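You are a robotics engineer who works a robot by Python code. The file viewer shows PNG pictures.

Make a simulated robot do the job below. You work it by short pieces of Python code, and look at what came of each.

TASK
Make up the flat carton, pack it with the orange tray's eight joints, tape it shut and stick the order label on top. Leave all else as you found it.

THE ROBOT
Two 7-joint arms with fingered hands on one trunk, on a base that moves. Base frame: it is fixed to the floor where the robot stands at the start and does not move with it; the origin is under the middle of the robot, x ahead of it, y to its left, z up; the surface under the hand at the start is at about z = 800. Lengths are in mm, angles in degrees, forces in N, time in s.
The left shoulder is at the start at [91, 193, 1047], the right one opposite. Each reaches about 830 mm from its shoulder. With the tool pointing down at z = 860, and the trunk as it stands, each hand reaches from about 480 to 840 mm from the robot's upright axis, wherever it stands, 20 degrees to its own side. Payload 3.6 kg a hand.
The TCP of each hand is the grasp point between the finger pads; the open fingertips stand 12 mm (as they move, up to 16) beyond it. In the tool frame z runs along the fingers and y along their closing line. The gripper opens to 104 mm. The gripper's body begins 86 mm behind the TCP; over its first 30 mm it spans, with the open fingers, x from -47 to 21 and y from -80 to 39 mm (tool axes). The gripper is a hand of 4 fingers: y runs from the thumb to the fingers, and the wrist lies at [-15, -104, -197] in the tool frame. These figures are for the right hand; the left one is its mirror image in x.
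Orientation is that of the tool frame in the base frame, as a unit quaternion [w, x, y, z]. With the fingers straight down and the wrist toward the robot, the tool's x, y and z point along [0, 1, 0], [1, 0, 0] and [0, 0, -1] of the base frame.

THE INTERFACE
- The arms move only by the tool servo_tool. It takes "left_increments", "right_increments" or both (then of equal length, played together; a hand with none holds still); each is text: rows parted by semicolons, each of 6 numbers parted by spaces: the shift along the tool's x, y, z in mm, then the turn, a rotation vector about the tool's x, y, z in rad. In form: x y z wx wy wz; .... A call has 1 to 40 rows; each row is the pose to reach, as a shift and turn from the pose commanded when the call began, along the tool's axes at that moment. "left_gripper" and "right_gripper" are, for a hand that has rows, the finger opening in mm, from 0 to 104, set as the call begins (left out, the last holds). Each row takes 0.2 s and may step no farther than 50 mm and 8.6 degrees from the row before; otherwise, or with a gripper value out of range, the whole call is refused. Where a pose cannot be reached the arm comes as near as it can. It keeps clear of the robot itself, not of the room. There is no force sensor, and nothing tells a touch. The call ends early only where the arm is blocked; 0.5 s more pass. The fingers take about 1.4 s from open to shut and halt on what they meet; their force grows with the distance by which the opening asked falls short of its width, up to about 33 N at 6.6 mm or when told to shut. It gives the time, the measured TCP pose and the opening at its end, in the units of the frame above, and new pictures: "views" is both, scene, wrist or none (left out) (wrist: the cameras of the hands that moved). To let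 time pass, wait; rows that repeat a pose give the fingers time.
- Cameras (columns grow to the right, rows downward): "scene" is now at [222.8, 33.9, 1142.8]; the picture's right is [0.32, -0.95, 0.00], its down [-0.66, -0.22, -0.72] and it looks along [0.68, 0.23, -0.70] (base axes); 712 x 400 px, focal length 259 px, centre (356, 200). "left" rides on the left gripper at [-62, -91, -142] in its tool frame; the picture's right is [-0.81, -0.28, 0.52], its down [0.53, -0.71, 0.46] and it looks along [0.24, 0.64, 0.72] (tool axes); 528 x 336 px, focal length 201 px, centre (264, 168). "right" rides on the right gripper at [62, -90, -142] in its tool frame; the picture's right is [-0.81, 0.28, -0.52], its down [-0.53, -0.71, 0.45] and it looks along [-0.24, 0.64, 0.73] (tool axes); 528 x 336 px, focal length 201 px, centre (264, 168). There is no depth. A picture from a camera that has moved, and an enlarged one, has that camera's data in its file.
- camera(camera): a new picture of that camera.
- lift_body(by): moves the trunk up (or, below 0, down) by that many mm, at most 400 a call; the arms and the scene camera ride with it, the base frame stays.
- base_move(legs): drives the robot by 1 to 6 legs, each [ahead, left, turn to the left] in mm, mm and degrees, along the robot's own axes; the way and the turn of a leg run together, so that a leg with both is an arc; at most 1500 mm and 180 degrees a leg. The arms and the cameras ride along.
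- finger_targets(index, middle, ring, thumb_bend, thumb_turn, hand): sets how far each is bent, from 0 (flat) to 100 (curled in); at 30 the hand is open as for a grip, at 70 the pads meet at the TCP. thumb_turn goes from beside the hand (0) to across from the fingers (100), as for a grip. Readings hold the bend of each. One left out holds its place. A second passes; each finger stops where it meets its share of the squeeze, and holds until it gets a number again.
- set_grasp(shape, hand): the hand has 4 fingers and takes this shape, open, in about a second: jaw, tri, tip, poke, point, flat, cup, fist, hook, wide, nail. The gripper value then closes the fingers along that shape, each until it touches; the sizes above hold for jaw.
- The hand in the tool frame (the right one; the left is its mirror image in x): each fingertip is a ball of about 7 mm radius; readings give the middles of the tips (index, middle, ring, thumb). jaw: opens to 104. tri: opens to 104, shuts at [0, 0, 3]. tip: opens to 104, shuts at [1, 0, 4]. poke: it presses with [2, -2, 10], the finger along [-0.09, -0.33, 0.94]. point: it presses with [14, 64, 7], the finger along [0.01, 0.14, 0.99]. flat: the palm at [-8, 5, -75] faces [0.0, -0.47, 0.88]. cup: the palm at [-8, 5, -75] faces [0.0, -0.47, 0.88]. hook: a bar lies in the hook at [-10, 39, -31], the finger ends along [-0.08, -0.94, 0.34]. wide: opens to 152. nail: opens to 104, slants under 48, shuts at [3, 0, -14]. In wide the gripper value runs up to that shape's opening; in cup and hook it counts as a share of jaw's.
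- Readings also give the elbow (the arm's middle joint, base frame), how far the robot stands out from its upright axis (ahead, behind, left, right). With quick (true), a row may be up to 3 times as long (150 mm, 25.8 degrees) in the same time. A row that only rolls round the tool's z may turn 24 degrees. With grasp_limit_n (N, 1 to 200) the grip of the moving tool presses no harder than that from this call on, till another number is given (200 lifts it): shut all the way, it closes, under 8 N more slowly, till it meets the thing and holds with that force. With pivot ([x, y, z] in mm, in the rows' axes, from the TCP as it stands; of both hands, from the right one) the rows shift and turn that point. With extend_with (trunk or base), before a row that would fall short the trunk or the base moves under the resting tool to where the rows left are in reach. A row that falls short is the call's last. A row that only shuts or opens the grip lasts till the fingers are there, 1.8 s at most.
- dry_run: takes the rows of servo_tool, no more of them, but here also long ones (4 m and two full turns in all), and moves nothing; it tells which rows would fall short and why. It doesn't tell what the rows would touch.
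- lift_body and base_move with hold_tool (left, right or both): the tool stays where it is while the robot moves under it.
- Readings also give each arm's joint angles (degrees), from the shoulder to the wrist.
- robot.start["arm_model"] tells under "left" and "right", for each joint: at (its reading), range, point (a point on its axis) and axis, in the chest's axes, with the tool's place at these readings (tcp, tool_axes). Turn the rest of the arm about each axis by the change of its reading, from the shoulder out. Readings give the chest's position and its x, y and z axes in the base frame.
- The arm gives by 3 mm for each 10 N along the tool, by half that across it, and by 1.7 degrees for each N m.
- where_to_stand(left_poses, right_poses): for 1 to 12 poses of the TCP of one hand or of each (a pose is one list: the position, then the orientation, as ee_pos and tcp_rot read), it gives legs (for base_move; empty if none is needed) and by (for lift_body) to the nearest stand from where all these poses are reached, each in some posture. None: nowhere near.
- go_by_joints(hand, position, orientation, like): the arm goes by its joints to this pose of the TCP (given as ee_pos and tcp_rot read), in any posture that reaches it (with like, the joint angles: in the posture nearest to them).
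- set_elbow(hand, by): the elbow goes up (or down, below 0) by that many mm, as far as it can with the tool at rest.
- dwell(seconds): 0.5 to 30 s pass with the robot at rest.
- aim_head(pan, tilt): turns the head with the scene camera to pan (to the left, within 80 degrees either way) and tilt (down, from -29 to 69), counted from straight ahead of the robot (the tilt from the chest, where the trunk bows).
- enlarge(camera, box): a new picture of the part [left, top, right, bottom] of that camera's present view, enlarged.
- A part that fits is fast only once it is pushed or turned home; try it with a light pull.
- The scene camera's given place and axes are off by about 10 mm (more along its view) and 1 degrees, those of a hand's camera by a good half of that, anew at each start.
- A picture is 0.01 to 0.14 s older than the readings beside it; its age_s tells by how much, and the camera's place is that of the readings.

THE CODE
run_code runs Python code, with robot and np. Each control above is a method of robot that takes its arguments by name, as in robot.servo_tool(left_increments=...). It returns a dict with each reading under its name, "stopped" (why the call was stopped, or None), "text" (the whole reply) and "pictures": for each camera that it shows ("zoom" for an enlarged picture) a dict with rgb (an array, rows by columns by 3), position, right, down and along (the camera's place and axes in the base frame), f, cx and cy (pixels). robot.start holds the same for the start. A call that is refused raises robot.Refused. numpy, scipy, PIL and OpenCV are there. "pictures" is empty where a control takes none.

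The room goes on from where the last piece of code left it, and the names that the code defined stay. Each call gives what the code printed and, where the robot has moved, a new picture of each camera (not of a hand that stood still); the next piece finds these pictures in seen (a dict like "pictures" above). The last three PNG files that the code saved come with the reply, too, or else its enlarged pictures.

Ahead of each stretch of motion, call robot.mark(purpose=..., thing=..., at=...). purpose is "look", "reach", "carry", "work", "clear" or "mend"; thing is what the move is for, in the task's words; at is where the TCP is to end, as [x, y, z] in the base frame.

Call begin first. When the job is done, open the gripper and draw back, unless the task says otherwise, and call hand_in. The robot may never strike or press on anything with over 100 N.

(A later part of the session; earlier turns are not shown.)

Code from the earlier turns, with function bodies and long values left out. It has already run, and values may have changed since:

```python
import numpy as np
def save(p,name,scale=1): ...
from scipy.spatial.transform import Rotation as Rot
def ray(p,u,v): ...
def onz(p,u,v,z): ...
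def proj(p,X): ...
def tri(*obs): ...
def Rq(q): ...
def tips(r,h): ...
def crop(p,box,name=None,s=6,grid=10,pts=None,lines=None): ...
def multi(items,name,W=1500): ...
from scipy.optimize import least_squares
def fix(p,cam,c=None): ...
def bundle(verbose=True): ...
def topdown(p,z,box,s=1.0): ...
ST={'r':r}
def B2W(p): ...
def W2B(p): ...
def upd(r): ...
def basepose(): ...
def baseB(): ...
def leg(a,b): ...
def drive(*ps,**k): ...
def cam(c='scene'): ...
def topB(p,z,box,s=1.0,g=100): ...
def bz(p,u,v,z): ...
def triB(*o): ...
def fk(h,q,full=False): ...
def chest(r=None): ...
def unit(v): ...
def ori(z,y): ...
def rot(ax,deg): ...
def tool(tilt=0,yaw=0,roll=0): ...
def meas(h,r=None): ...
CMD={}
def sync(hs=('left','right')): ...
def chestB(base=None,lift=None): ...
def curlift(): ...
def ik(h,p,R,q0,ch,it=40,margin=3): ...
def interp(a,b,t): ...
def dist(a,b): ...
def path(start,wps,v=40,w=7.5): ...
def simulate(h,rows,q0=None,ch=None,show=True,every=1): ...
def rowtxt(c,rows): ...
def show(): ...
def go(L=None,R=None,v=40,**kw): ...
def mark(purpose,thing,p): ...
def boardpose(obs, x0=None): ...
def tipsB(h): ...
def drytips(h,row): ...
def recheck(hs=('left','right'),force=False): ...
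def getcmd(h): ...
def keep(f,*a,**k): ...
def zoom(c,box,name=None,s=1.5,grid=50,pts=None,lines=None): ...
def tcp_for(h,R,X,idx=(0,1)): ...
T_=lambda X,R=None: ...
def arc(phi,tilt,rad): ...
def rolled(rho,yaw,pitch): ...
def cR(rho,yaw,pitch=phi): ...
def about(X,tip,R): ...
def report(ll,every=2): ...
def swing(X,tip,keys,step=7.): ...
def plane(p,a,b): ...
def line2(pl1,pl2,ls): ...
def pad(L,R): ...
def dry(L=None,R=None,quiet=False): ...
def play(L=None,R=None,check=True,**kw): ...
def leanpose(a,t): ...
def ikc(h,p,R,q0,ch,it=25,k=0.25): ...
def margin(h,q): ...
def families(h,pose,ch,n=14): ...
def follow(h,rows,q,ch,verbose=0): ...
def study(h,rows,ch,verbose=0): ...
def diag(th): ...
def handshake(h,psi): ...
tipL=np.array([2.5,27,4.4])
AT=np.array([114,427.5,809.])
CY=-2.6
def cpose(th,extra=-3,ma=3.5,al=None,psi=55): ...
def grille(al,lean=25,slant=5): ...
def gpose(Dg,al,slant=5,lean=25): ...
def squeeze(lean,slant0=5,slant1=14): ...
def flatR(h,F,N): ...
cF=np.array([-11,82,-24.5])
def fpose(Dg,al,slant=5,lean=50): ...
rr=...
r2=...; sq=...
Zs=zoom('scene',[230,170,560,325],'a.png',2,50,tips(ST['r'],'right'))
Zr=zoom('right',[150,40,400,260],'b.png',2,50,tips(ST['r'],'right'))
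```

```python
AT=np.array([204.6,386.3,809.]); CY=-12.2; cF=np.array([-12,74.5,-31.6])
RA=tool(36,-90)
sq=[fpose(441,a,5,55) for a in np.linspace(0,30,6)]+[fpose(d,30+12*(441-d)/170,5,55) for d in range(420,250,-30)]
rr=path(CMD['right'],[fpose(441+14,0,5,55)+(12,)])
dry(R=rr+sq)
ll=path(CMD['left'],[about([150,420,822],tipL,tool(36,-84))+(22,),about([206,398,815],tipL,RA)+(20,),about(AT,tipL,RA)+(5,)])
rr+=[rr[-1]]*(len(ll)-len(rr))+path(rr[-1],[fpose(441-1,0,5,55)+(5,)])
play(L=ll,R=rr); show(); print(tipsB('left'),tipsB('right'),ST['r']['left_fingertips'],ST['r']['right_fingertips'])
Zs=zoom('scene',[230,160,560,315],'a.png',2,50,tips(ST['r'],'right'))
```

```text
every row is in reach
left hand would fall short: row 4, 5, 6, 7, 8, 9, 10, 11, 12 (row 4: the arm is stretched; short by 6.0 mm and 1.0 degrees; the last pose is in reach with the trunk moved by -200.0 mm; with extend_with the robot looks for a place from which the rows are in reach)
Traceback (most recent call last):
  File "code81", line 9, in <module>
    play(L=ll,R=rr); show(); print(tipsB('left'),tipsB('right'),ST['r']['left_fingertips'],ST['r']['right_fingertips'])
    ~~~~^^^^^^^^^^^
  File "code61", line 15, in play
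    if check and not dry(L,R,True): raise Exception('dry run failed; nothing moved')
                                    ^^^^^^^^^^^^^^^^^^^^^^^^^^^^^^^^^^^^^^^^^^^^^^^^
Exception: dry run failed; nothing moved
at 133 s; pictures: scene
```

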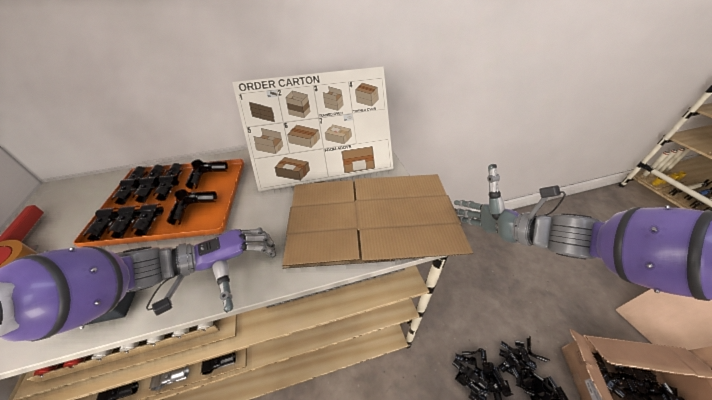

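```python
r=keep(drive,[-370,354,-10],hold_tool='both')
rr=path(CMD['right'],[fpose(441+14,0,5,55)+(12,)])
dry(R=rr+sq)
RA=tool(36,-86)
ll=path(CMD['left'],[about([150,420,822],tipL,tool(36,-82))+(22,),about([206,398,815],tipL,RA)+(20,),about(AT,tipL,RA)+(5,)])
rr+=[rr[-1]]*(len(ll)-len(rr))+path(rr[-1],[fpose(441-1,0,5,55)+(5,)])
play(L=ll,R=rr); show(); print(tipsB('left'),tipsB('right'),ST['r']['left_fingertips'],ST['r']['right_fingertips'])
Zs=zoom('scene',[200,170,560,350],'a.png',2,50,tips(ST['r'],'right'))
```

```text
legs [[67.4, 10.7, -2.0]] -> base [-372.2  353.9  -10. ]
  cmd of right changed by [-1.4 -0.5 -0.8] 0.2 deg
every row is in reach
left [199.6 410.6 795.4] off [-0.8  0.1 -1.3] 0.3 deg w 133.5 q [  93.   40. -113.   51.   14.   60.   52.] elb [ -15.  666. 1076.]
right [ 89.1  14.4 852.5] off [ 0.4 -0.3 -0.8] 0.3 deg w 161.5 q [  42.   71.  -52.  102. -136.    1.  -51.] elb [-340. -142. 1080.]
base [-372.  354.  -10.] lift 149.0 t 138.5
[[195.  385.8 806.6]
 [212.3 386.3 808. ]
 [229.3 387.8 813. ]
 [ 86.3 482.  842.9]] [[139.1 -65.9 812.3]
 [137.2 -60.9 789. ]
 [118.5 -55.3 777.7]
 [ 78.2 -52.5 977.3]] [[-6.3, 26.4, 5.2], [10.9, 27.8, 4.4], [28.0, 30.4, 0.1], [-108.3, -36.5, -84.4]] [[9.4, 98.5, -28.0], [-11.7, 107.1, -20.5], [-32.1, 98.5, -24.4], [108.5, -36.1, -84.2]]
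at 139 s; pictures: scene, right, left, a.png
```

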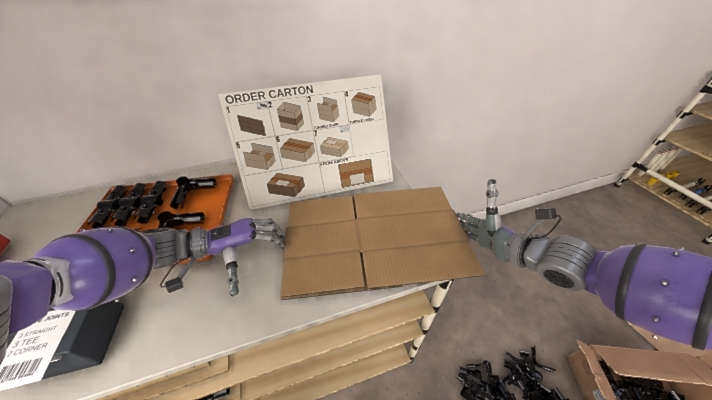

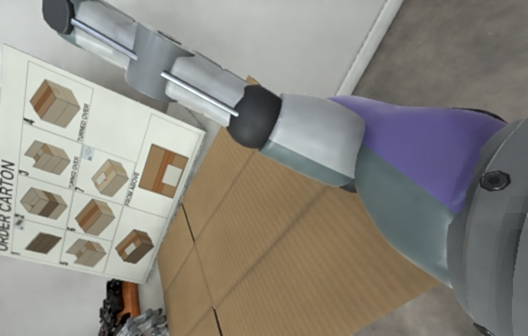

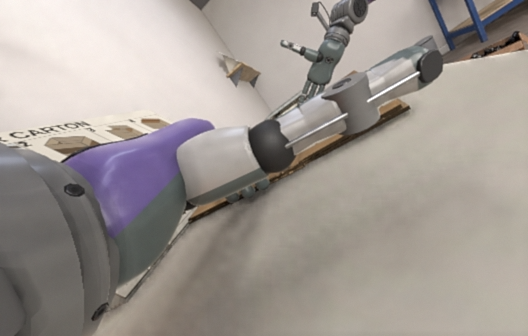

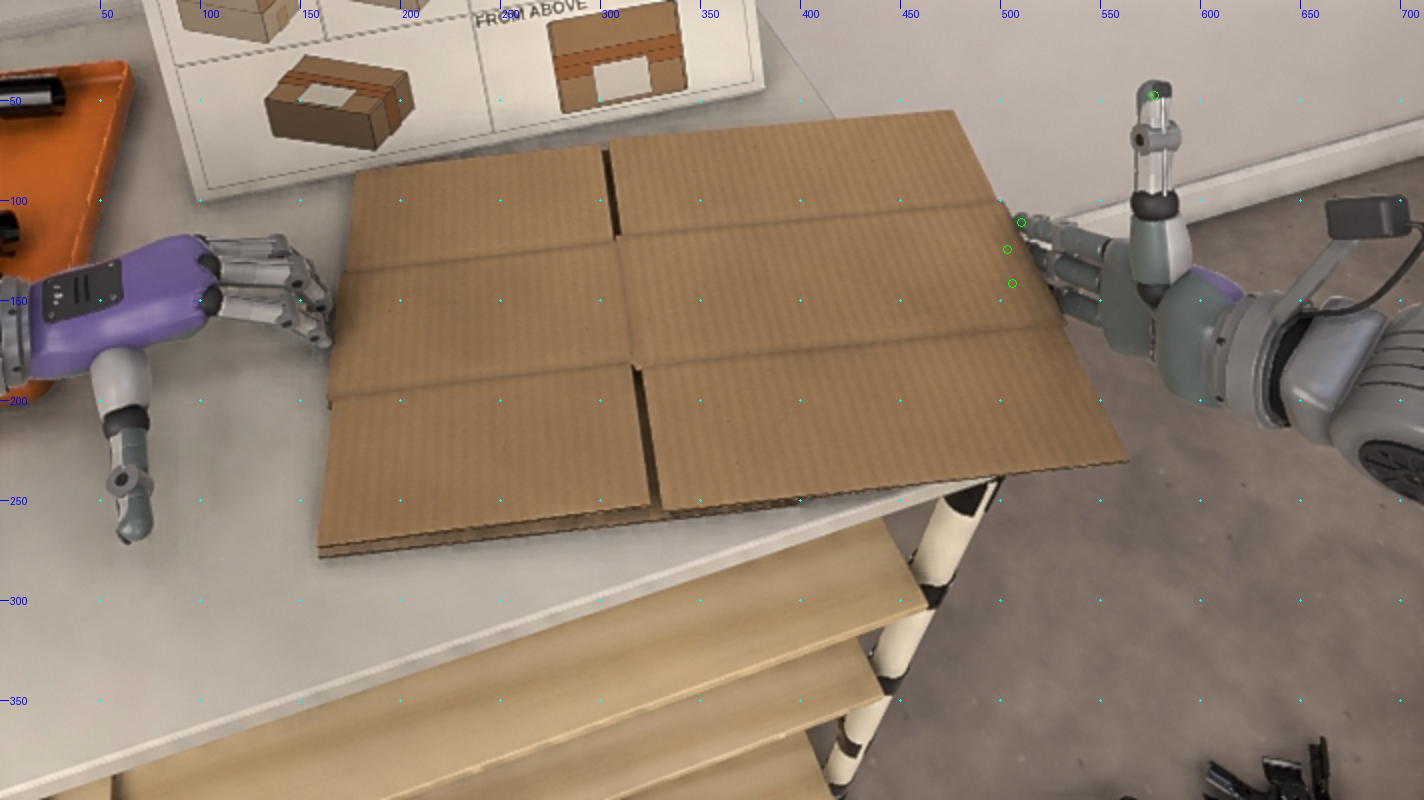

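```python
rr=[fpose(D_,a,5,55) for D_,a in [(437,0.2),(436,1.2),(436,3),(436,6),(435,10),(434,14),(433,18),(431,21),(428,23)]]
mark("work","flat carton (open it)",fpose(270,42,5,55)[0])
play(R=rr); show(); print(ST['r']['left_fingertips'],ST['r']['right_fingertips'])
Zs=zoom('scene',[200,120,560,320],'a.png',1.5,50)
```

```text
left [201.6 411.4 796.6] off [ 1.2  0.9 -0.1] 0.2 deg w 132.9 q [  93.   40. -113.   52.   14.   60.   52.] elb [ -14.  668. 1077.]
right [100.7  71.8 997.3] off [-0.5  0.1  1. ] 0.3 deg w 159.6 q [  54.   70.  -35.  131. -139.   57.  -51.] elb [-312. -145. 1097.]
base [-372.1  354.   -10. ] lift 149.0 t 140.9
[[-6.8, 27.0, 3.3], [10.9, 27.8, 4.4], [28.0, 30.4, 0.1], [-108.3, -36.5, -84.4]] [[11.7, 96.7, -25.4], [-7.9, 114.4, -30.7], [-33.3, 96.7, -24.4], [108.5, -36.1, -84.2]]
at 141 s; pictures: scene, right, a.png
```

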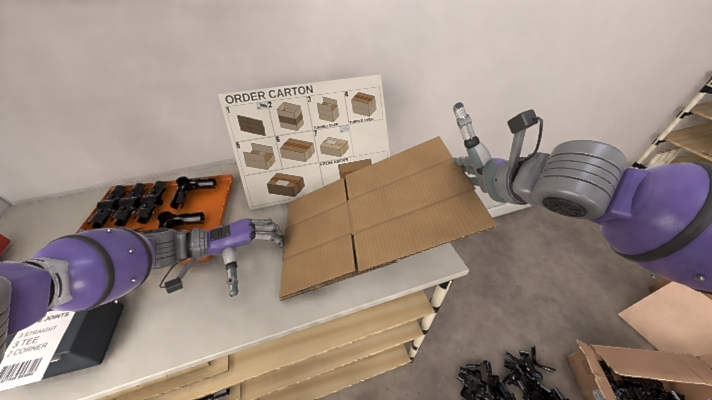

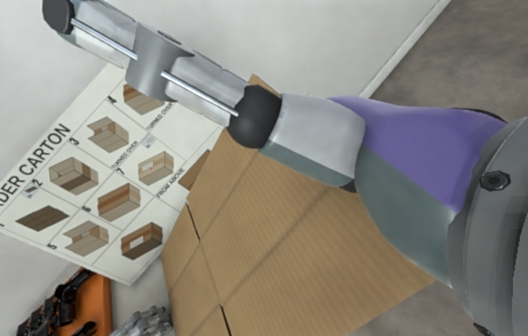

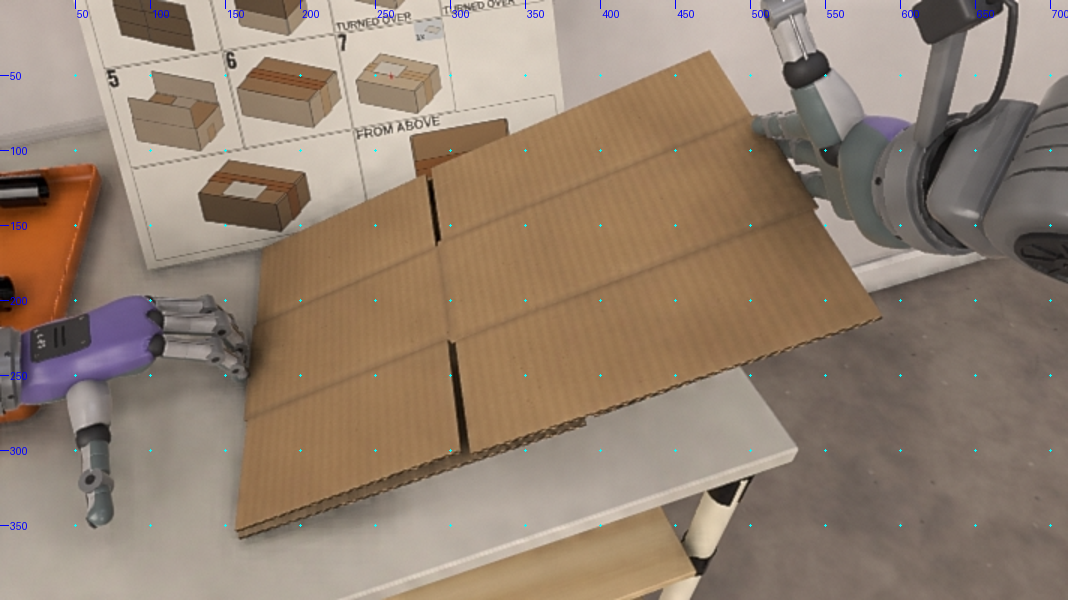

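```python
r=upd(robot.finger_targets(index=4,middle=12,ring=14,hand='right')); r=upd(robot.dwell(seconds=0.8))
recheck(); show(); print(r['right_bend'],r['left_fingertips'],r['right_fingertips'])
Zs=zoom('scene',[200,120,560,320],'a.png',1.5,50)
```

```text
left [201.8 413.5 798.9] off [1.4 3.  2.2] 0.6 deg w 128.7 q [  93.   40. -113.   51.   14.   60.   52.] elb [ -14.  672. 1082.]
right [ 101.9   69.  1001.2] off [ 0.7 -3.6  4.8] 1.2 deg w 157.7 q [  55.   70.  -35.  131. -140.   57.  -50.] elb [-310. -145. 1096.]
base [-372.1  354.   -10. ] lift 149.0 t 143.1
[1.0, 12.0, 19.0, 24.0, 3.0] [[-9.8, 20.9, 3.1], [11.1, 28.1, 3.2], [28.0, 30.4, 0.1], [-108.3, -36.5, -84.4]] [[14.2, 93.9, -22.2], [-14.7, 89.0, -3.5], [-30.2, 74.1, -4.8], [108.5, -36.1, -84.2]]
at 143 s; pictures: scene, right, left, a.png
```

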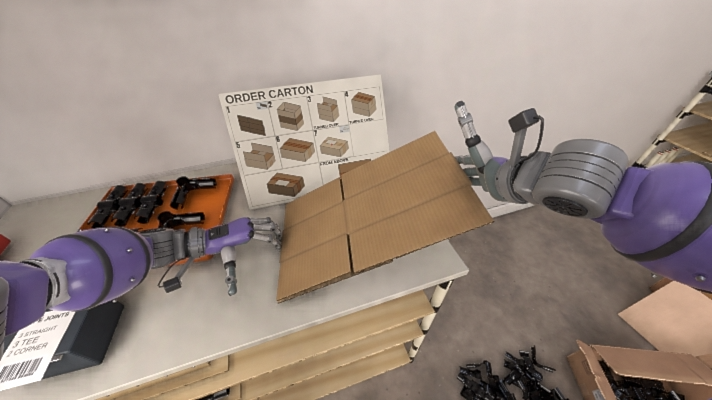

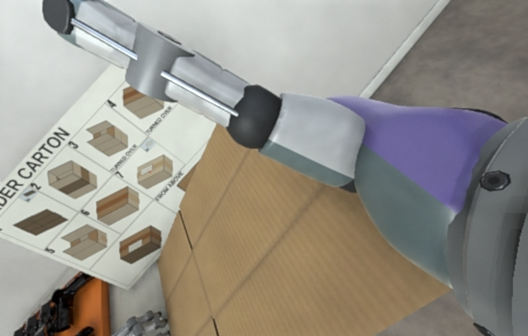

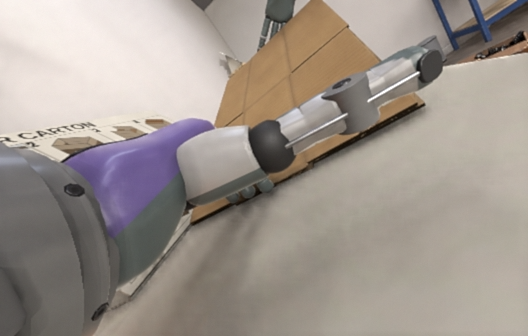

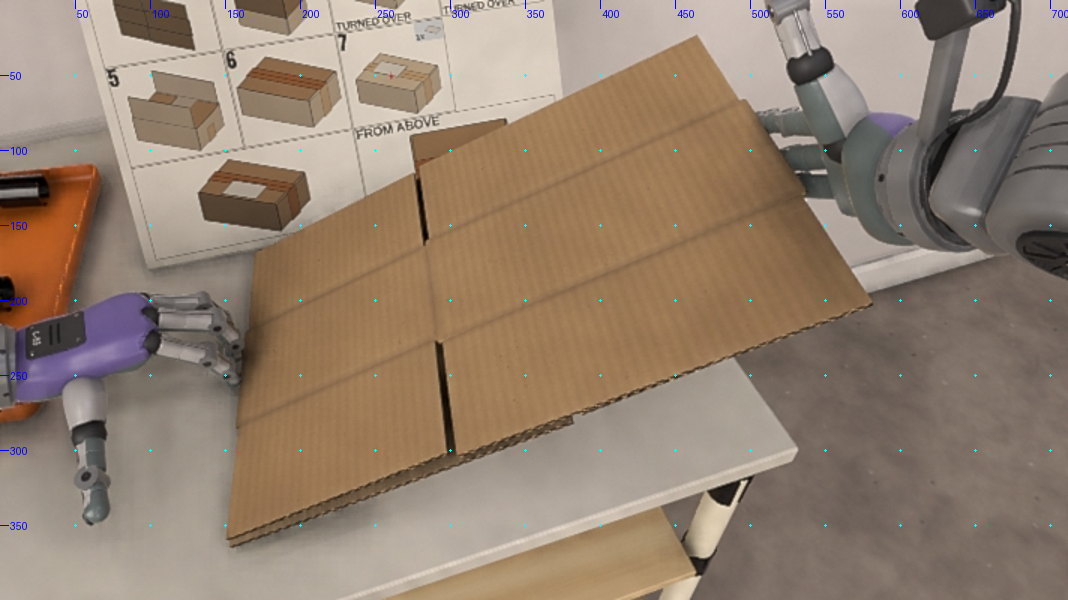

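```python
mark("mend","flat carton (open it)",fpose(441,0,5,55)[0])
eU=rot([0,0,1],CY)@np.array([1.,0,0]); eV=rot([0,0,1],CY)@np.array([0,1.,0])
rr=[fpose(D_,a,5,55) for D_,a in [(434,21),(439,18),(441,14),(442,10),(442,6),(442,3),(442,1.5)]]
sh=[0]*len(rr)+[-6,-14,-22,-26]
rr+=[fpose(442,1.2,5,55)]*4
rr=[(p+eU*s,R) for (p,R),s in zip(rr,sh)]
ll=[(CMD['left'][0]+eU*s+[0,0,1.0 if s else 0],CMD['left'][1]) for s in sh]
last=fpose(442,-1.2,5,55); rr+=[(last[0]-26*eU,last[1])]
play(L=ll,R=rr); show()
```

```text
left [175.3 417.8 797.6] off [ 0.4  1.8 -0.1] 0.2 deg w 131.5 q [  93.   45. -113.   62.   13.   55.   50.] elb [ -26.  693. 1088.]
right [ 61.   18.  844.7] off [-1.7  0.6 -0.5] 0.2 deg w 158.5 q [  29.   71.  -40.  104. -133.   -0.  -55.] elb [-363. -135. 1074.]
base [-372.  354.  -10.] lift 149.0 t 146.0
at 146 s; pictures: scene, right, left
```

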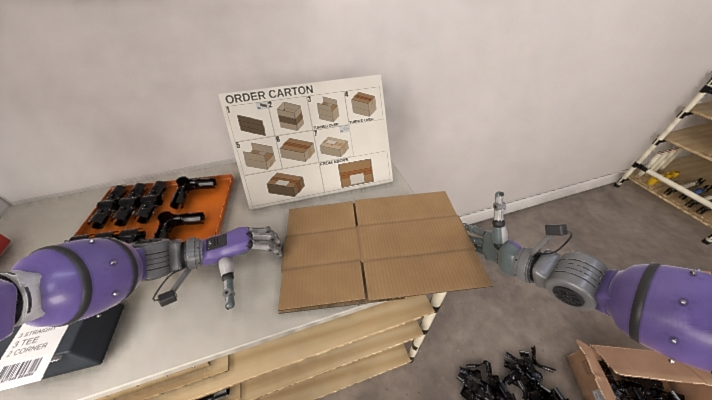

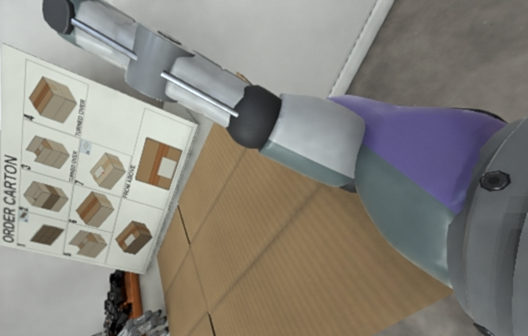

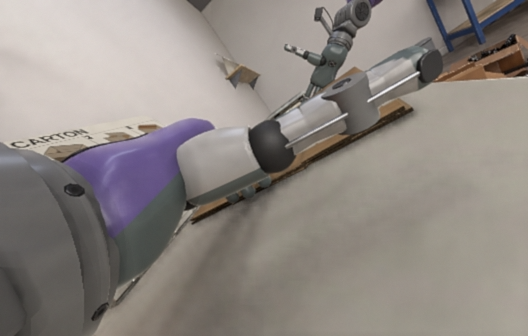

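```python
mark("clear","flat carton",CMD['right'][0]-40*eV)
pl,Rl=CMD['left']; pr,Rr_=CMD['right']
ll=path(CMD['left'],[(pl+10*eV+[0,0,8],Rl,8),(pl+[0,20,70],tool(36,-65),30),([200,420,960],tool(33,-30),35)])
rr=path(CMD['right'],[(pr-12*eV+[0,0,-8],Rr_,8),(pr-50*eV+[0,0,-8],Rr_,25),([60,-60,900],handshake('right',40),30)])
play(L=ll,R=rr)
r=upd(robot.finger_targets(index=15,middle=17,ring=15,hand='left'))
r=upd(robot.finger_targets(index=45,middle=52,ring=56,hand='right'))
mark("reach","flat carton's front flaps",[-60,20,790])
r=keep(drive,[-525,350,-12])
r=keep(robot.lift_body,by=-80); show(); print(r['left_fingertips'],r['right_fingertips'])
Sp=cam('scene'); Zs=zoom('scene',[270,140,540,290],'a.png',2,50)
```

```text
legs [[-149.3, -33.0, -2.03]] -> base [-518.5  348.6  -12.1]
  cmd of right changed by [ 2.2 -1.7 -1.4] 0.2 deg
  cmd of left changed by [ 0.5  0.4 -2.3] 0.3 deg
  cmd of right changed by [ 0.8 -1.4 -2.1] 0.1 deg
left [ 51.1 393.6 881.8] off [-0.5 -0.4  2.3] 0.3 deg w 154.6 q [ 44.  47. -21. 127.  23. -46.  30.] elb [-289.  722.  905.]
right [-108.2  -79.3  821.4] off [-0.8  1.4  2.1] 0.1 deg w 139.3 q [  10.   63.  -15.   99. -117.  -30.  -98.] elb [-570. -119.  963.]
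base [-518.9  348.5  -12.1] lift 70.0 t 154.5
[[-9.3, 78.5, -7.5], [11.5, 81.3, -2.5], [29.7, 80.4, -9.1], [-108.3, -36.5, -84.4]] [[6.0, 39.5, 3.5], [-10.8, 31.7, 3.8], [-27.7, 26.8, 0.9], [108.5, -36.1, -84.2]]
at 155 s; pictures: scene, right, left, a.png
```

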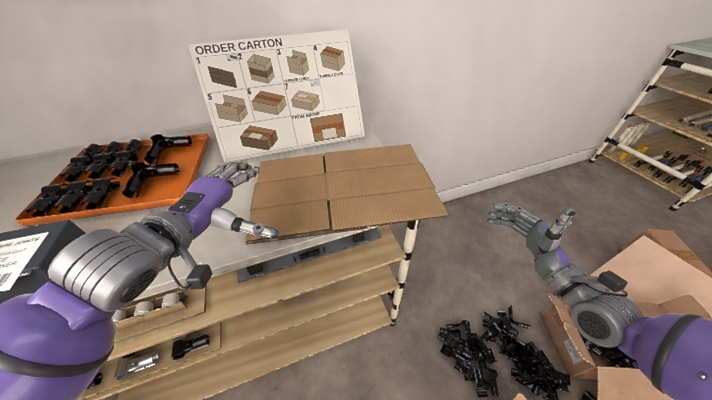

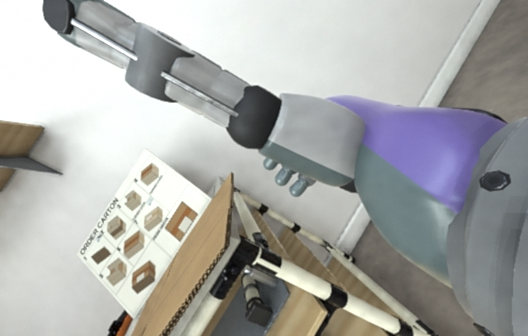

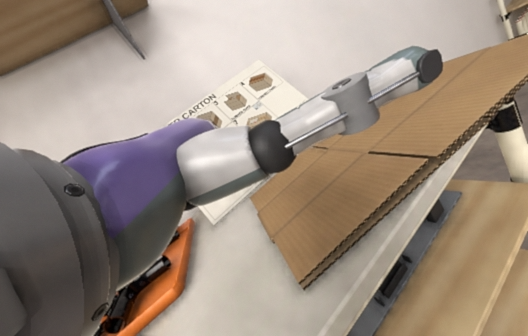

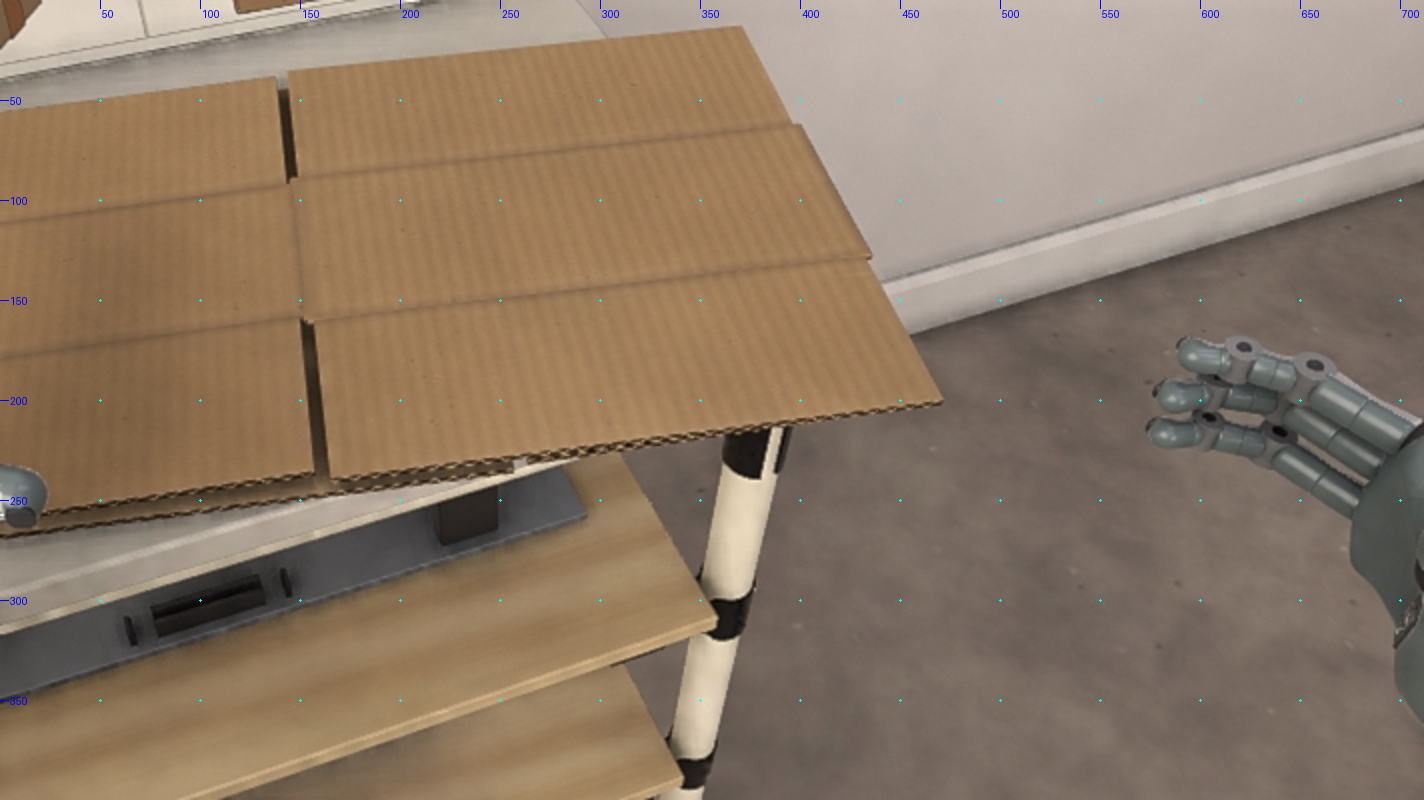

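```python
Lp=fix(seen['left'],'left'); Lp=cam('left'); Rp=cam('right')
pts=dict(Cf=(435.5,128,812),Cr=(400,62,812),Bf=(151,159,815),FR=(471,200.5,812),Ltip=(165,239,812),Wtip=(157,235.5,816),Dtip=(257,236,801))
for n,(u,v,z) in pts.items(): print(n,bz(Zs,u,v,z))
print('FL',bz(Lp,303,289,801),'Bf',triB((Zs,151,159),(Lp,369,153)),'Wtip',triB((Zs,157,235.5),(Lp,432,158)))
print('FR',triB((Zs,471,200.5),(Rp,231,211)))
```

```text
Cf [ 34.  -32.3 812. ]
Cr [134.3 -54.1 812. ]
Bf [ 87.7 224.8 815. ]
FR [-53.8 -10.3 812. ]
Ltip [ -0.9 238.7 812. ]
Wtip [  1.6 244.2 816. ]
Dtip [-16.3 165.8 801. ]
FL [ 37.  412.7 801. ] Bf (array([ 86.8, 223.8, 811.6]), [3.1, 3.1]) Wtip (array([  1.3, 244. , 813.9]), [1.6, 1.6])
FR (array([-39.6, -30.9, 809.7]), [16.2, 16.2])
at 155 s; pictures: none, as the robot has not moved
```

```python
CO=np.array([34,-32.3,0]); CY=-11.8; RCY=rot([0,0,1],CY)
def cw_(u,v,z): return CO+RCY@np.array([u,v,z],float)
ftl=np.array(ST['r']['left_fingertips']); ftr=np.array(ST['r']['right_fingertips'])
RLp=tool(32,CY); tl=ftl[1].copy(); tr=ftr[0].copy()
print((ftl-tl)@RLp.T)
RRf=RCY@handshake('right',25)
def flapball(ph,v=60,r=70,o=10):
    a=np.radians(ph); return cw_(-r*np.cos(a)-o*np.sin(a),v,804+r*np.sin(a)-o*np.cos(a))
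ll=path(CMD['left'],[about(cw_(-45,298,850),tl,RLp)+(30,),about(cw_(-42,298,826),tl,RLp)+(12,),about(cw_(-42,298,810),tl,RLp)+(6,)])
rr=path(CMD['right'],[about(cw_(-115,50,785),tr,RRf)+(25,),about(cw_(-72,60,784),tr,RRf)+(14,)])
mark("reach","flat carton's front flaps",rr[-1][0])
o=simulate('left',ll,every=20)
play(L=ll,R=rr); show(); print(tipsB('left'),tipsB('right'),ST['r']['left_fingertips'])
```

```text
[[  -9.2  -19.3    2.8]
 [   0.     0.     0. ]
 [  -0.4   18.7    5.1]
 [-164.8  -88.     7. ]]
0 [ 40. 374. 867.] err 0 0 q [ 42.  40. -22. 128.  13. -51.  32.] elb [-294.  693.  876.] wr [-124.  480.  976.]
11 [-15. 271. 765.] err 0 0 q [ 32.   9. -37. 116. -39. -58.  46.] elb [-373.  545.  802.] wr [-201.  325.  877.]
left [-14.5 270.4 769.4] off [ 0.2 -0.2  4.6] 1.5 deg w 155.1 q [ 35.  12. -41. 117. -40. -60.  51.] elb [-360.  554.  806.]
right [-35.9  78.5 776. ] off [ 0.7 -0.3 -2. ] 0.2 deg w 139.3 q [  17.   -1.   -6.  102. -103.  -18. -170.] elb [-537.  160.  803.]
base [-518.9  348.5  -12.1] lift 70.0 t 158.1
[[  44.8  250.5  818.5]
 [  54.2  267.5  816.9]
 [  52.3  286.9  821.2]
 [-112.   180.2  820.1]] [[ -23.5   40.8  782.1]
 [ -24.9   48.5  765.3]
 [ -28.8   52.6  748.3]
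 [-126.5   94.4  884.2]] [[-7.5, 78.9, -6.7], [11.1, 82.8, -2.3], [29.7, 80.4, -9.1], [-108.3, -36.5, -84.4]]
at 158 s; pictures: scene, right, left
```

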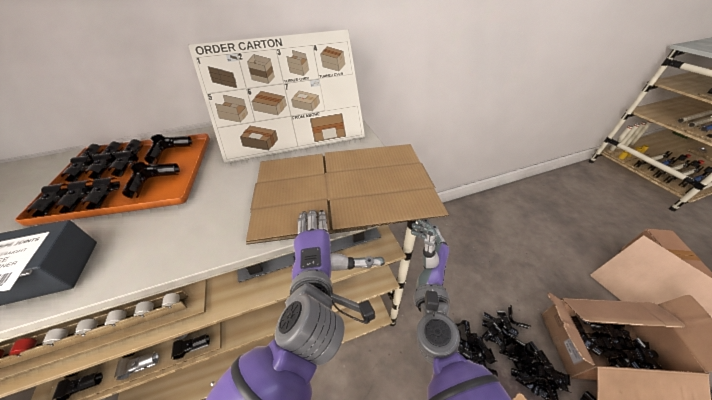

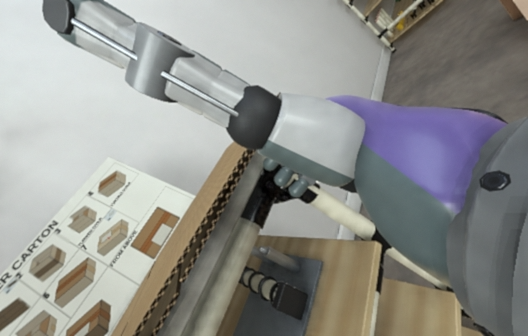

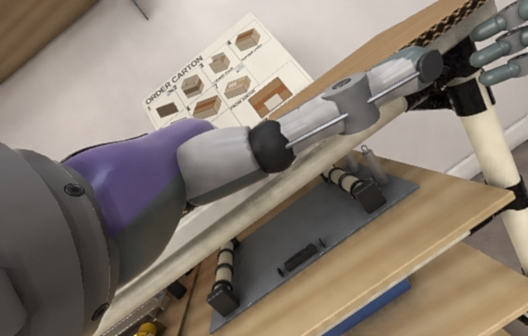

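```python
rr=[about(flapball(ph),tr,RCY@rot([0,1,0],ph*0.2)@handshake('right',25+ph*0.15)) for ph in (0,5,11,18,25,32,39,46,52,57)]
mark("work","flat carton's front flaps",rr[-1][0])
play(R=rr); show(); print(tipsB('right'),ST['r']['right_fingertips'])
Zs=zoom('scene',[230,130,470,270],'a.png',1.5,50)
```

```text
right hand would fall short: row 1, 2, 3, 4, 5, 6, 7, 8, 9, 10 (row 1: the arm would meet the robot's body; short by 7.0 mm and 0.0 degrees; another posture of the arm reaches the last pose; with extend_with the robot looks for a place from which the rows are in reach)
Traceback (most recent call last):
  File "code89", line 4, in <module>
    play(R=rr); show(); print(tipsB('right'),ST['r']['right_fingertips'])
    ~~~~^^^^^^
  File "code61", line 15, in play
    if check and not dry(L,R,True): raise Exception('dry run failed; nothing moved')
                                    ^^^^^^^^^^^^^^^^^^^^^^^^^^^^^^^^^^^^^^^^^^^^^^^^
Exception: dry run failed; nothing moved
at 158 s; pictures: scene
```

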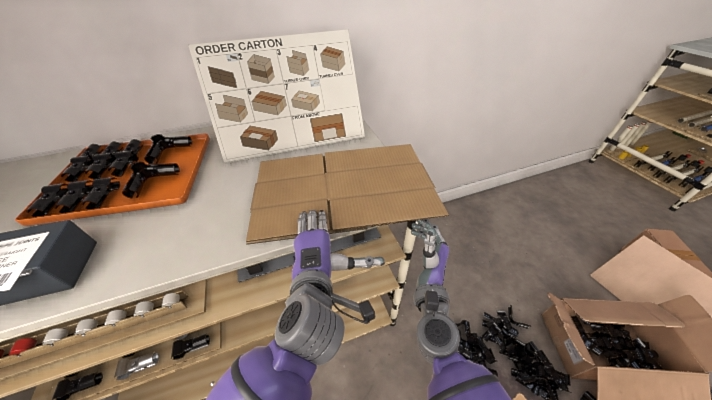

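```python
def tryrows(dpsi,dpitch,droll):
    phs=(-6,-3,0,5,11,18,25,32,39,46,52,57)
    return [about(flapball(ph),tr,RCY@rot([0,1,0],dpitch*min(1,(i+1)/6))@rot([1,0,0],droll*min(1,(i+1)/6))@handshake('right',25+dpsi*min(1,(i+1)/6))) for i,ph in enumerate(phs)]
for a in [(25,0,0),(25,10,0),(25,0,20),(25,-10,0),(20,10,-20)]:
    print(a); dry(R=tryrows(*a))
```

```text
(25, 0, 0)
every row is in reach
(25, 10, 0)
right hand would fall short: row 1, 2, 3, 4, 5, 6, 7, 8, 9, 10, 11, 12 (row 1: the arm would meet the robot's body; short by 3.0 mm and 3.0 degrees; another posture of the arm reaches the last pose; with extend_with the robot looks for a place from which the rows are in reach)
(25, 0, 20)
every row is in reach
(25, -10, 0)
every row is in reach
(20, 10, -20)
right hand would fall short: row 1, 2, 3, 4, 5, 6, 7, 8, 9, 10, 11, 12 (row 1: the arm would meet the robot's body; short by 2.0 mm and 3.0 degrees; another posture of the arm reaches the last pose; with extend_with the robot looks for a place from which the rows are in reach)
at 158 s; pictures: scene
```

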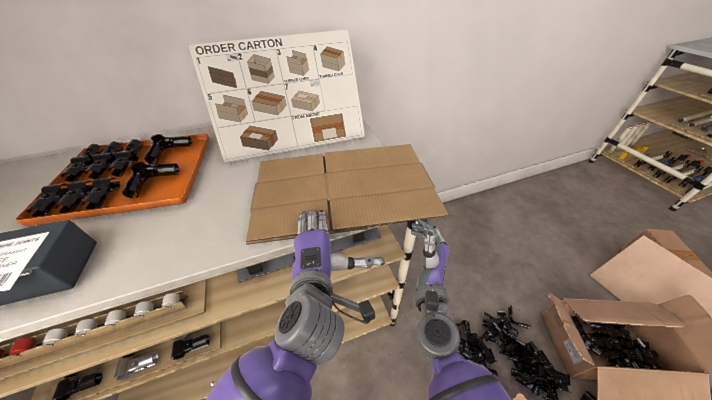

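```python
rr=tryrows(22,0,0)
play(R=rr); show(); print(tipsB('right'),ST['r']['right_fingertips'])
Zs=zoom('scene',[230,130,470,270],'a.png',1.5,50)
```

```text
left [-13.7 269.6 777.6] off [ 1.  -1.  12.8] 2.7 deg w 156.7 q [ 35.  12. -41. 117. -40. -59.  52.] elb [-357.  558.  808.]
right [-27.5  63.7 848.1] off [-2.6 -2.5 -3.2] 0.6 deg w 139.4 q [  21.    4.    7.  113. -124.   20. -138.] elb [-522.  125.  801.]
base [-518.9  348.5  -12.1] lift 70.0 t 161.0
[[  -1.4   35.9  854.3]
 [  -6.3   40.   837. ]
 [ -11.7   42.4  820.2]
 [-116.4   44.5  957.2]] [[6.6, 37.7, 5.5], [-10.8, 31.7, 3.8], [-27.7, 26.8, 0.9], [108.5, -36.1, -84.2]]
at 161 s; pictures: scene, right, left, a.png
```

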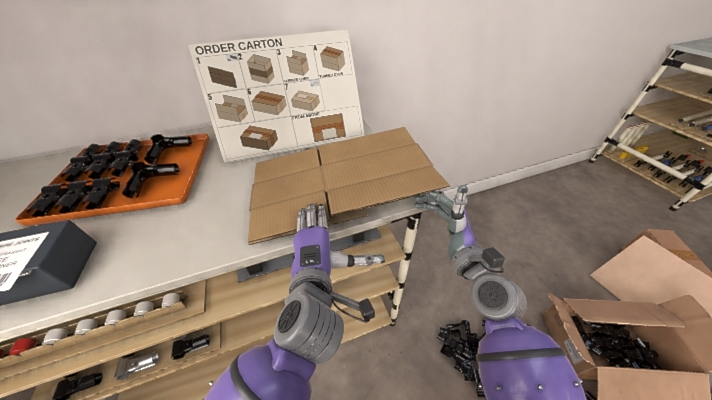

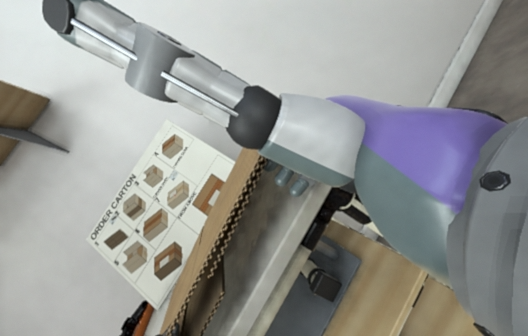

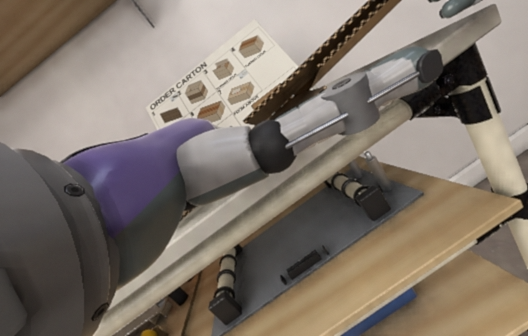

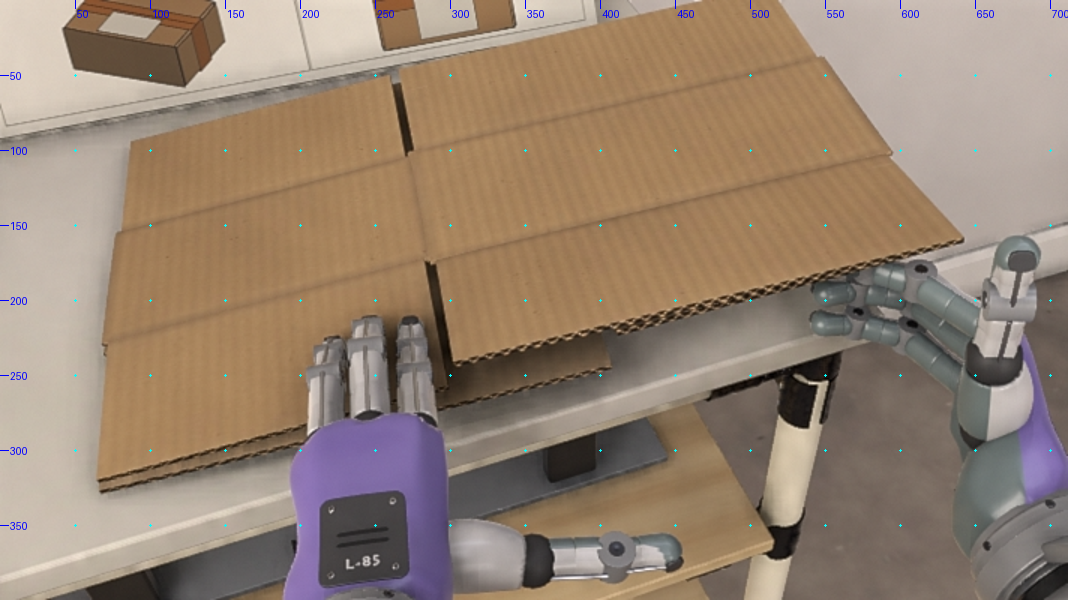

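```python
pr,Rr_=CMD['right']; X=pr+Rr_@tr
u0=RCY.T@(X-CO); print(u0)
rr=path(CMD['right'],[about(X+RCY@np.array([5,0,9.]),tr,Rr_)+(5,),about(X+RCY@np.array([14,0,20.]),tr,Rr_)+(5,)])
play(R=rr); show(); print(tipsB('right'),ST['r']['right_fingertips'])
Zs=zoom('scene',[230,110,470,260],'a.png',1.5,50)
```

```text
[-46.5  60.  857.3]
left [-11.5 269.4 782. ] off [ 3.2 -1.1 17.2] 3.6 deg w 157.4 q [ 35.  12. -41. 117. -41. -59.  52.] elb [-357.  558.  808.]
right [-12.8  63.7 867.6] off [-1.7  0.4 -3.7] 0.8 deg w 137.4 q [  24.    3.    8.  114. -132.   23. -131.] elb [-503.  127.  799.]
base [-519.   348.6  -12.1] lift 70.0 t 162.7
[[  13.    33.   875.4]
 [   7.6   42.1  856.9]
 [   2.9   42.5  839.6]
 [-101.1   44.2  977.1]] [[8.3, 39.9, 3.4], [-10.3, 29.6, 4.4], [-27.7, 26.8, 0.9], [108.5, -36.1, -84.2]]
at 163 s; pictures: scene, right, left, a.png
```

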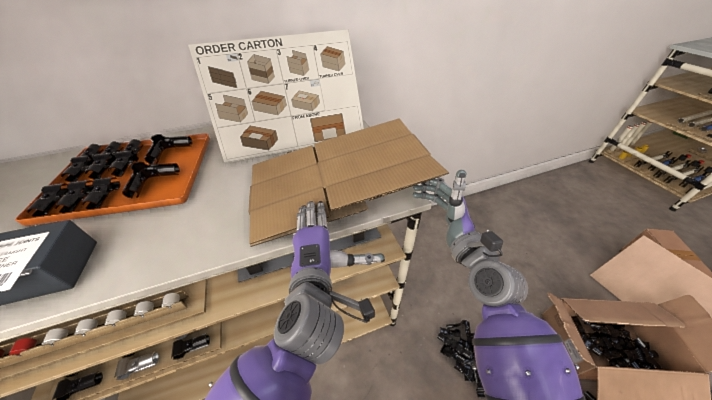

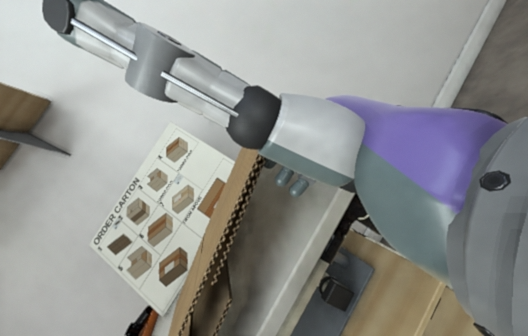

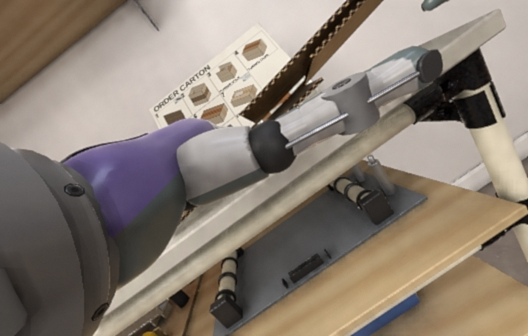

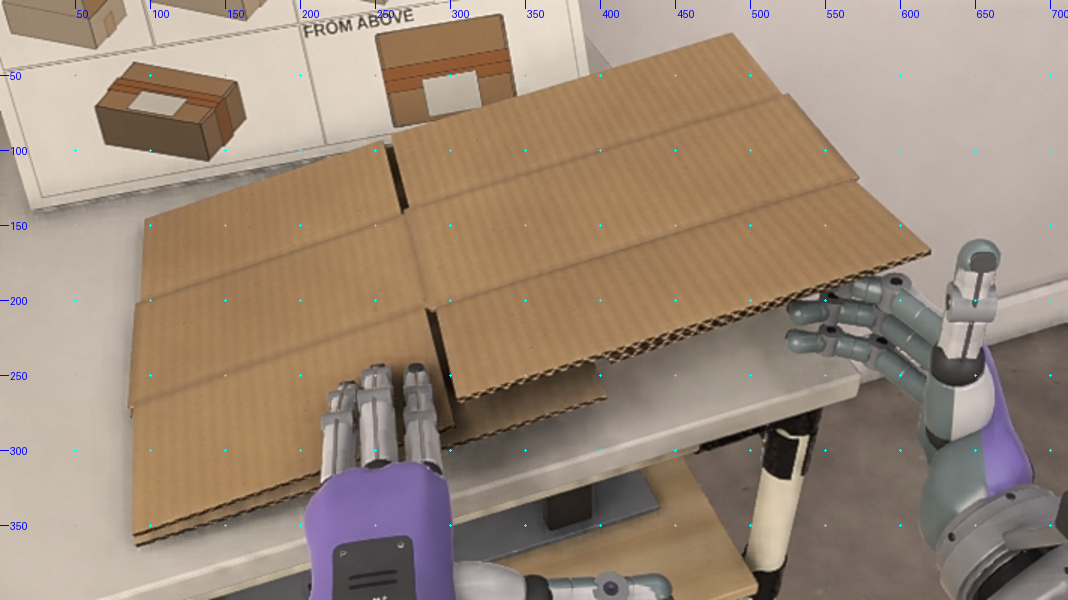

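```python
LC,WC,HC,FC=260.,180.,101.,90.
# local frame: u along the sleeve (0 = front crease), v left, w up; A at the origin, wall AD on the bench
def cmodel(x):
    "x: pos(3) of A's front crease end, rotvec(3, deg), theta, flaps front (AD,DC,CB,BA), flaps rear; + = inward"
    th=np.radians(x[6]); A=np.zeros(3); D=np.array([0,-LC,0.]); e=np.array([0,-np.cos(th),np.sin(th)])
    C=D+WC*e; B=A+WC*e; cor=dict(A=A,D=D,C=C,B=B); U=np.array([1.,0,0]); P={}
    for k,c in cor.items(): P[k+'f']=c; P[k+'r']=c+HC*U
    for i,w in enumerate(['AD','DC','CB','BA']):
        a,b=cor[w[0]],cor[w[1]]; t=unit(b-a); n=np.cross(t,U)   # inward
        for j,(s,o,sg) in enumerate((('f',0,-1),('r',HC,1))):
            f=np.radians(x[7+4*j+i]); dv=sg*U*np.cos(f)+n*np.sin(f)
            P[w+s+w[0]]=a+3.5*t+o*U+FC*dv; P[w+s+w[1]]=b-3.5*t+o*U+FC*dv
            P[w+s+w[0]+'0']=a+3.5*t+o*U; P[w+s+w[1]+'0']=b-3.5*t+o*U
    R=Rot.from_rotvec(np.radians(x[3:6])).as_matrix()
    return {k:x[:3]+R@p for k,p in P.items()}
def clines(x):
    P=cmodel(x); Ls=[[P[k+s] for k in 'ADCBA'] for s in 'fr']+[[P[k+'f'],P[k+'r']] for k in 'ADCB']
    for w in ['AD','DC','CB','BA']:
        for s in 'fr': Ls.append([P[w+s+w[0]+'0'],P[w+s+w[0]],P[w+s+w[1]],P[w+s+w[1]+'0']])
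    return [[B2W(p) for p in L_] for L_ in Ls]
def cfit(obs,x0,sig=None,extra=None,quiet=False):
    x0=np.array(x0,float); sig=np.array(sig if sig is not None else [200]*3+[60]*3+[60]+[40]*8,float)
    def f(x):
        P=cmodel(x); o=[]
        for p,k,u,v in obs:
            X=B2W(P[k]); sc=np.linalg.norm(X-p['position'])/p['f']
            o+=list((proj(p,X)-[u,v])*sc/2.0)
        if extra: o+=list(extra(P))
        return np.r_[o,(x-x0)/sig]
    s=least_squares(f,x0); 
    if not quiet: print('pos',s.x[:3],'rot',s.x[3:6],'theta %.1f'%s.x[6],'front',s.x[7:11].round(0),'rear',s.x[11:].round(0),'res mm',(2*np.abs(s.fun[:2*len(obs)]).max()).round(1))
    return s.x
obs=[(Zs,k,u,v) for k,u,v in [('Af',86,273),('Ar',91,202),('Bf',284,204),('Br',269,140),('Cf',573,119),('Cr',526,63),('CBfC',620,167.5),('CBfB',304,265),('BAfB',303,284),('BAfA',88,356),('ADfD',404,266),('ADfA',91,362),('DCfD',405,240),('CBrC',488,22),('BArA',97,146),('CBrB',261,89)]]
x=cfit(obs,np.r_[124,398,806,0,0,-12,5,np.zeros(8)],extra=lambda P:[(P['Ar'][2]-806)/2,(P['ADfA'][2]-804)/2])
P=cmodel(x); print({k:P[k].round(0).tolist() for k in ['Af','Bf','Cf','Df','ADfD','CBfB','BAfB','DCfC']})
crop(Zs,(0,0,712,400),'a.png',1.5,0,None,clines(x))
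```

```text
pos [117.  402.1 809.9] rot [-8.6  2.7 -6.1] theta 3.1 front [-7.  9. -7.  4.] rear [ 0.  0. -2. -2.] res mm 2.0
{'Af': [117.0, 402.0, 810.0], 'Bf': [99.0, 227.0, 847.0], 'Cf': [72.0, -29.0, 886.0], 'Df': [90.0, 146.0, 849.0], 'ADfD': [1.0, 158.0, 841.0], 'CBfB': [11.0, 235.0, 862.0], 'BAfB': [10.0, 239.0, 844.0], 'DCfC': [-15.0, -13.0, 903.0]}
at 163 s; pictures: a.png
```

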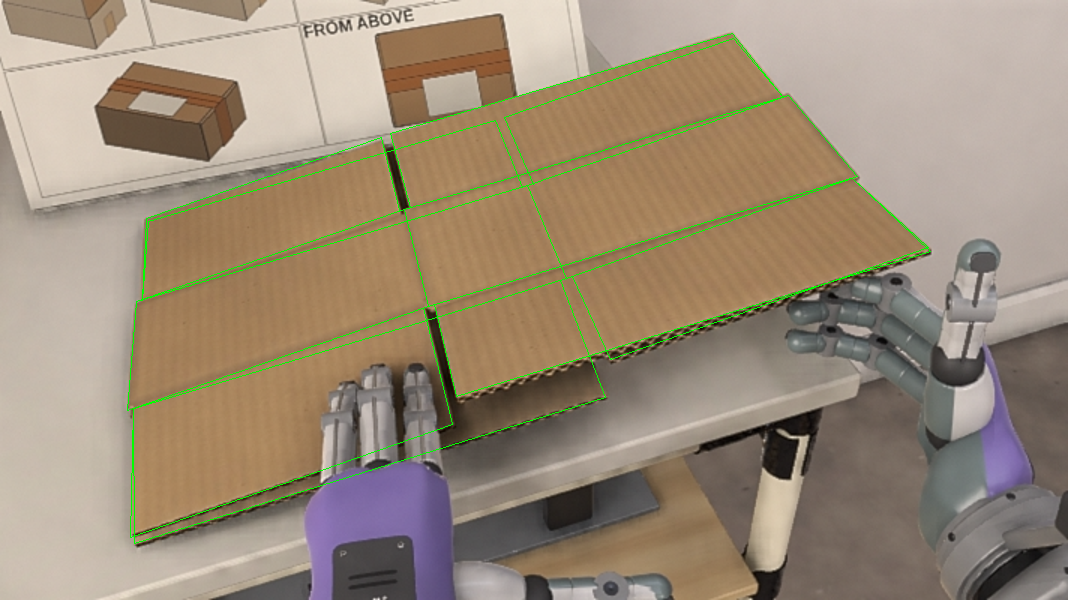

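```python
WR={'left':np.array([15,-104,-197.]),'right':np.array([-15,-104,-197.])}
def wrist_turn(h,pose,axis,deg):
    p,R=pose; w=p+R@WR[h]; R2=rot(axis,deg)@R; return w-R2@WR[h],R2
def load(h):
    "moment about the wrist from the tool's deflection (N m, bench axes)"
    rv=Rot.from_matrix(meas(h)[1]@CMD[h][1].T).as_rotvec(); return np.degrees(rv)/1.7
eU=RCY@np.array([1.,0,0]); eV=RCY@np.array([0,1.,0])
ll=[wrist_turn('left',CMD['left'],eV,a) for a in (1.2,2.4,3.6,4.8,6)]
play(L=ll); show(); print(load('left'),load('right'),tipsB('left'),tipsB('right'))
Zs=zoom('scene',[230,110,470,260],'a.png',1.5,50)
```

```text
left [-19.7 270.1 777.1] off [ 7.5 -3.1 31.8] 6.4 deg w 158.6 q [ 35.  13. -42. 118. -38. -62.  50.] elb [-355.  560.  807.]
right [-14.7  60.3 864.3] off [-3.5 -3.1 -7. ] 1.4 deg w 140.9 q [  24.    3.    8.  114. -133.   24. -130.] elb [-506.  128.  801.]
base [-518.9  348.5  -12.2] lift 70.0 t 164.6
[-0.8 -3.7 -0.1] [ 0.4  0.6 -0.4] [[  44.1  247.1  841.1]
 [  55.7  264.6  838.9]
 [  49.6  286.1  835.3]
 [-116.6  180.   828.7]] [[  11.5   31.3  867.3]
 [   5.5   38.6  853.3]
 [   0.7   39.1  836. ]
 [-102.4   40.8  974.3]]
at 165 s; pictures: scene, left, a.png
```

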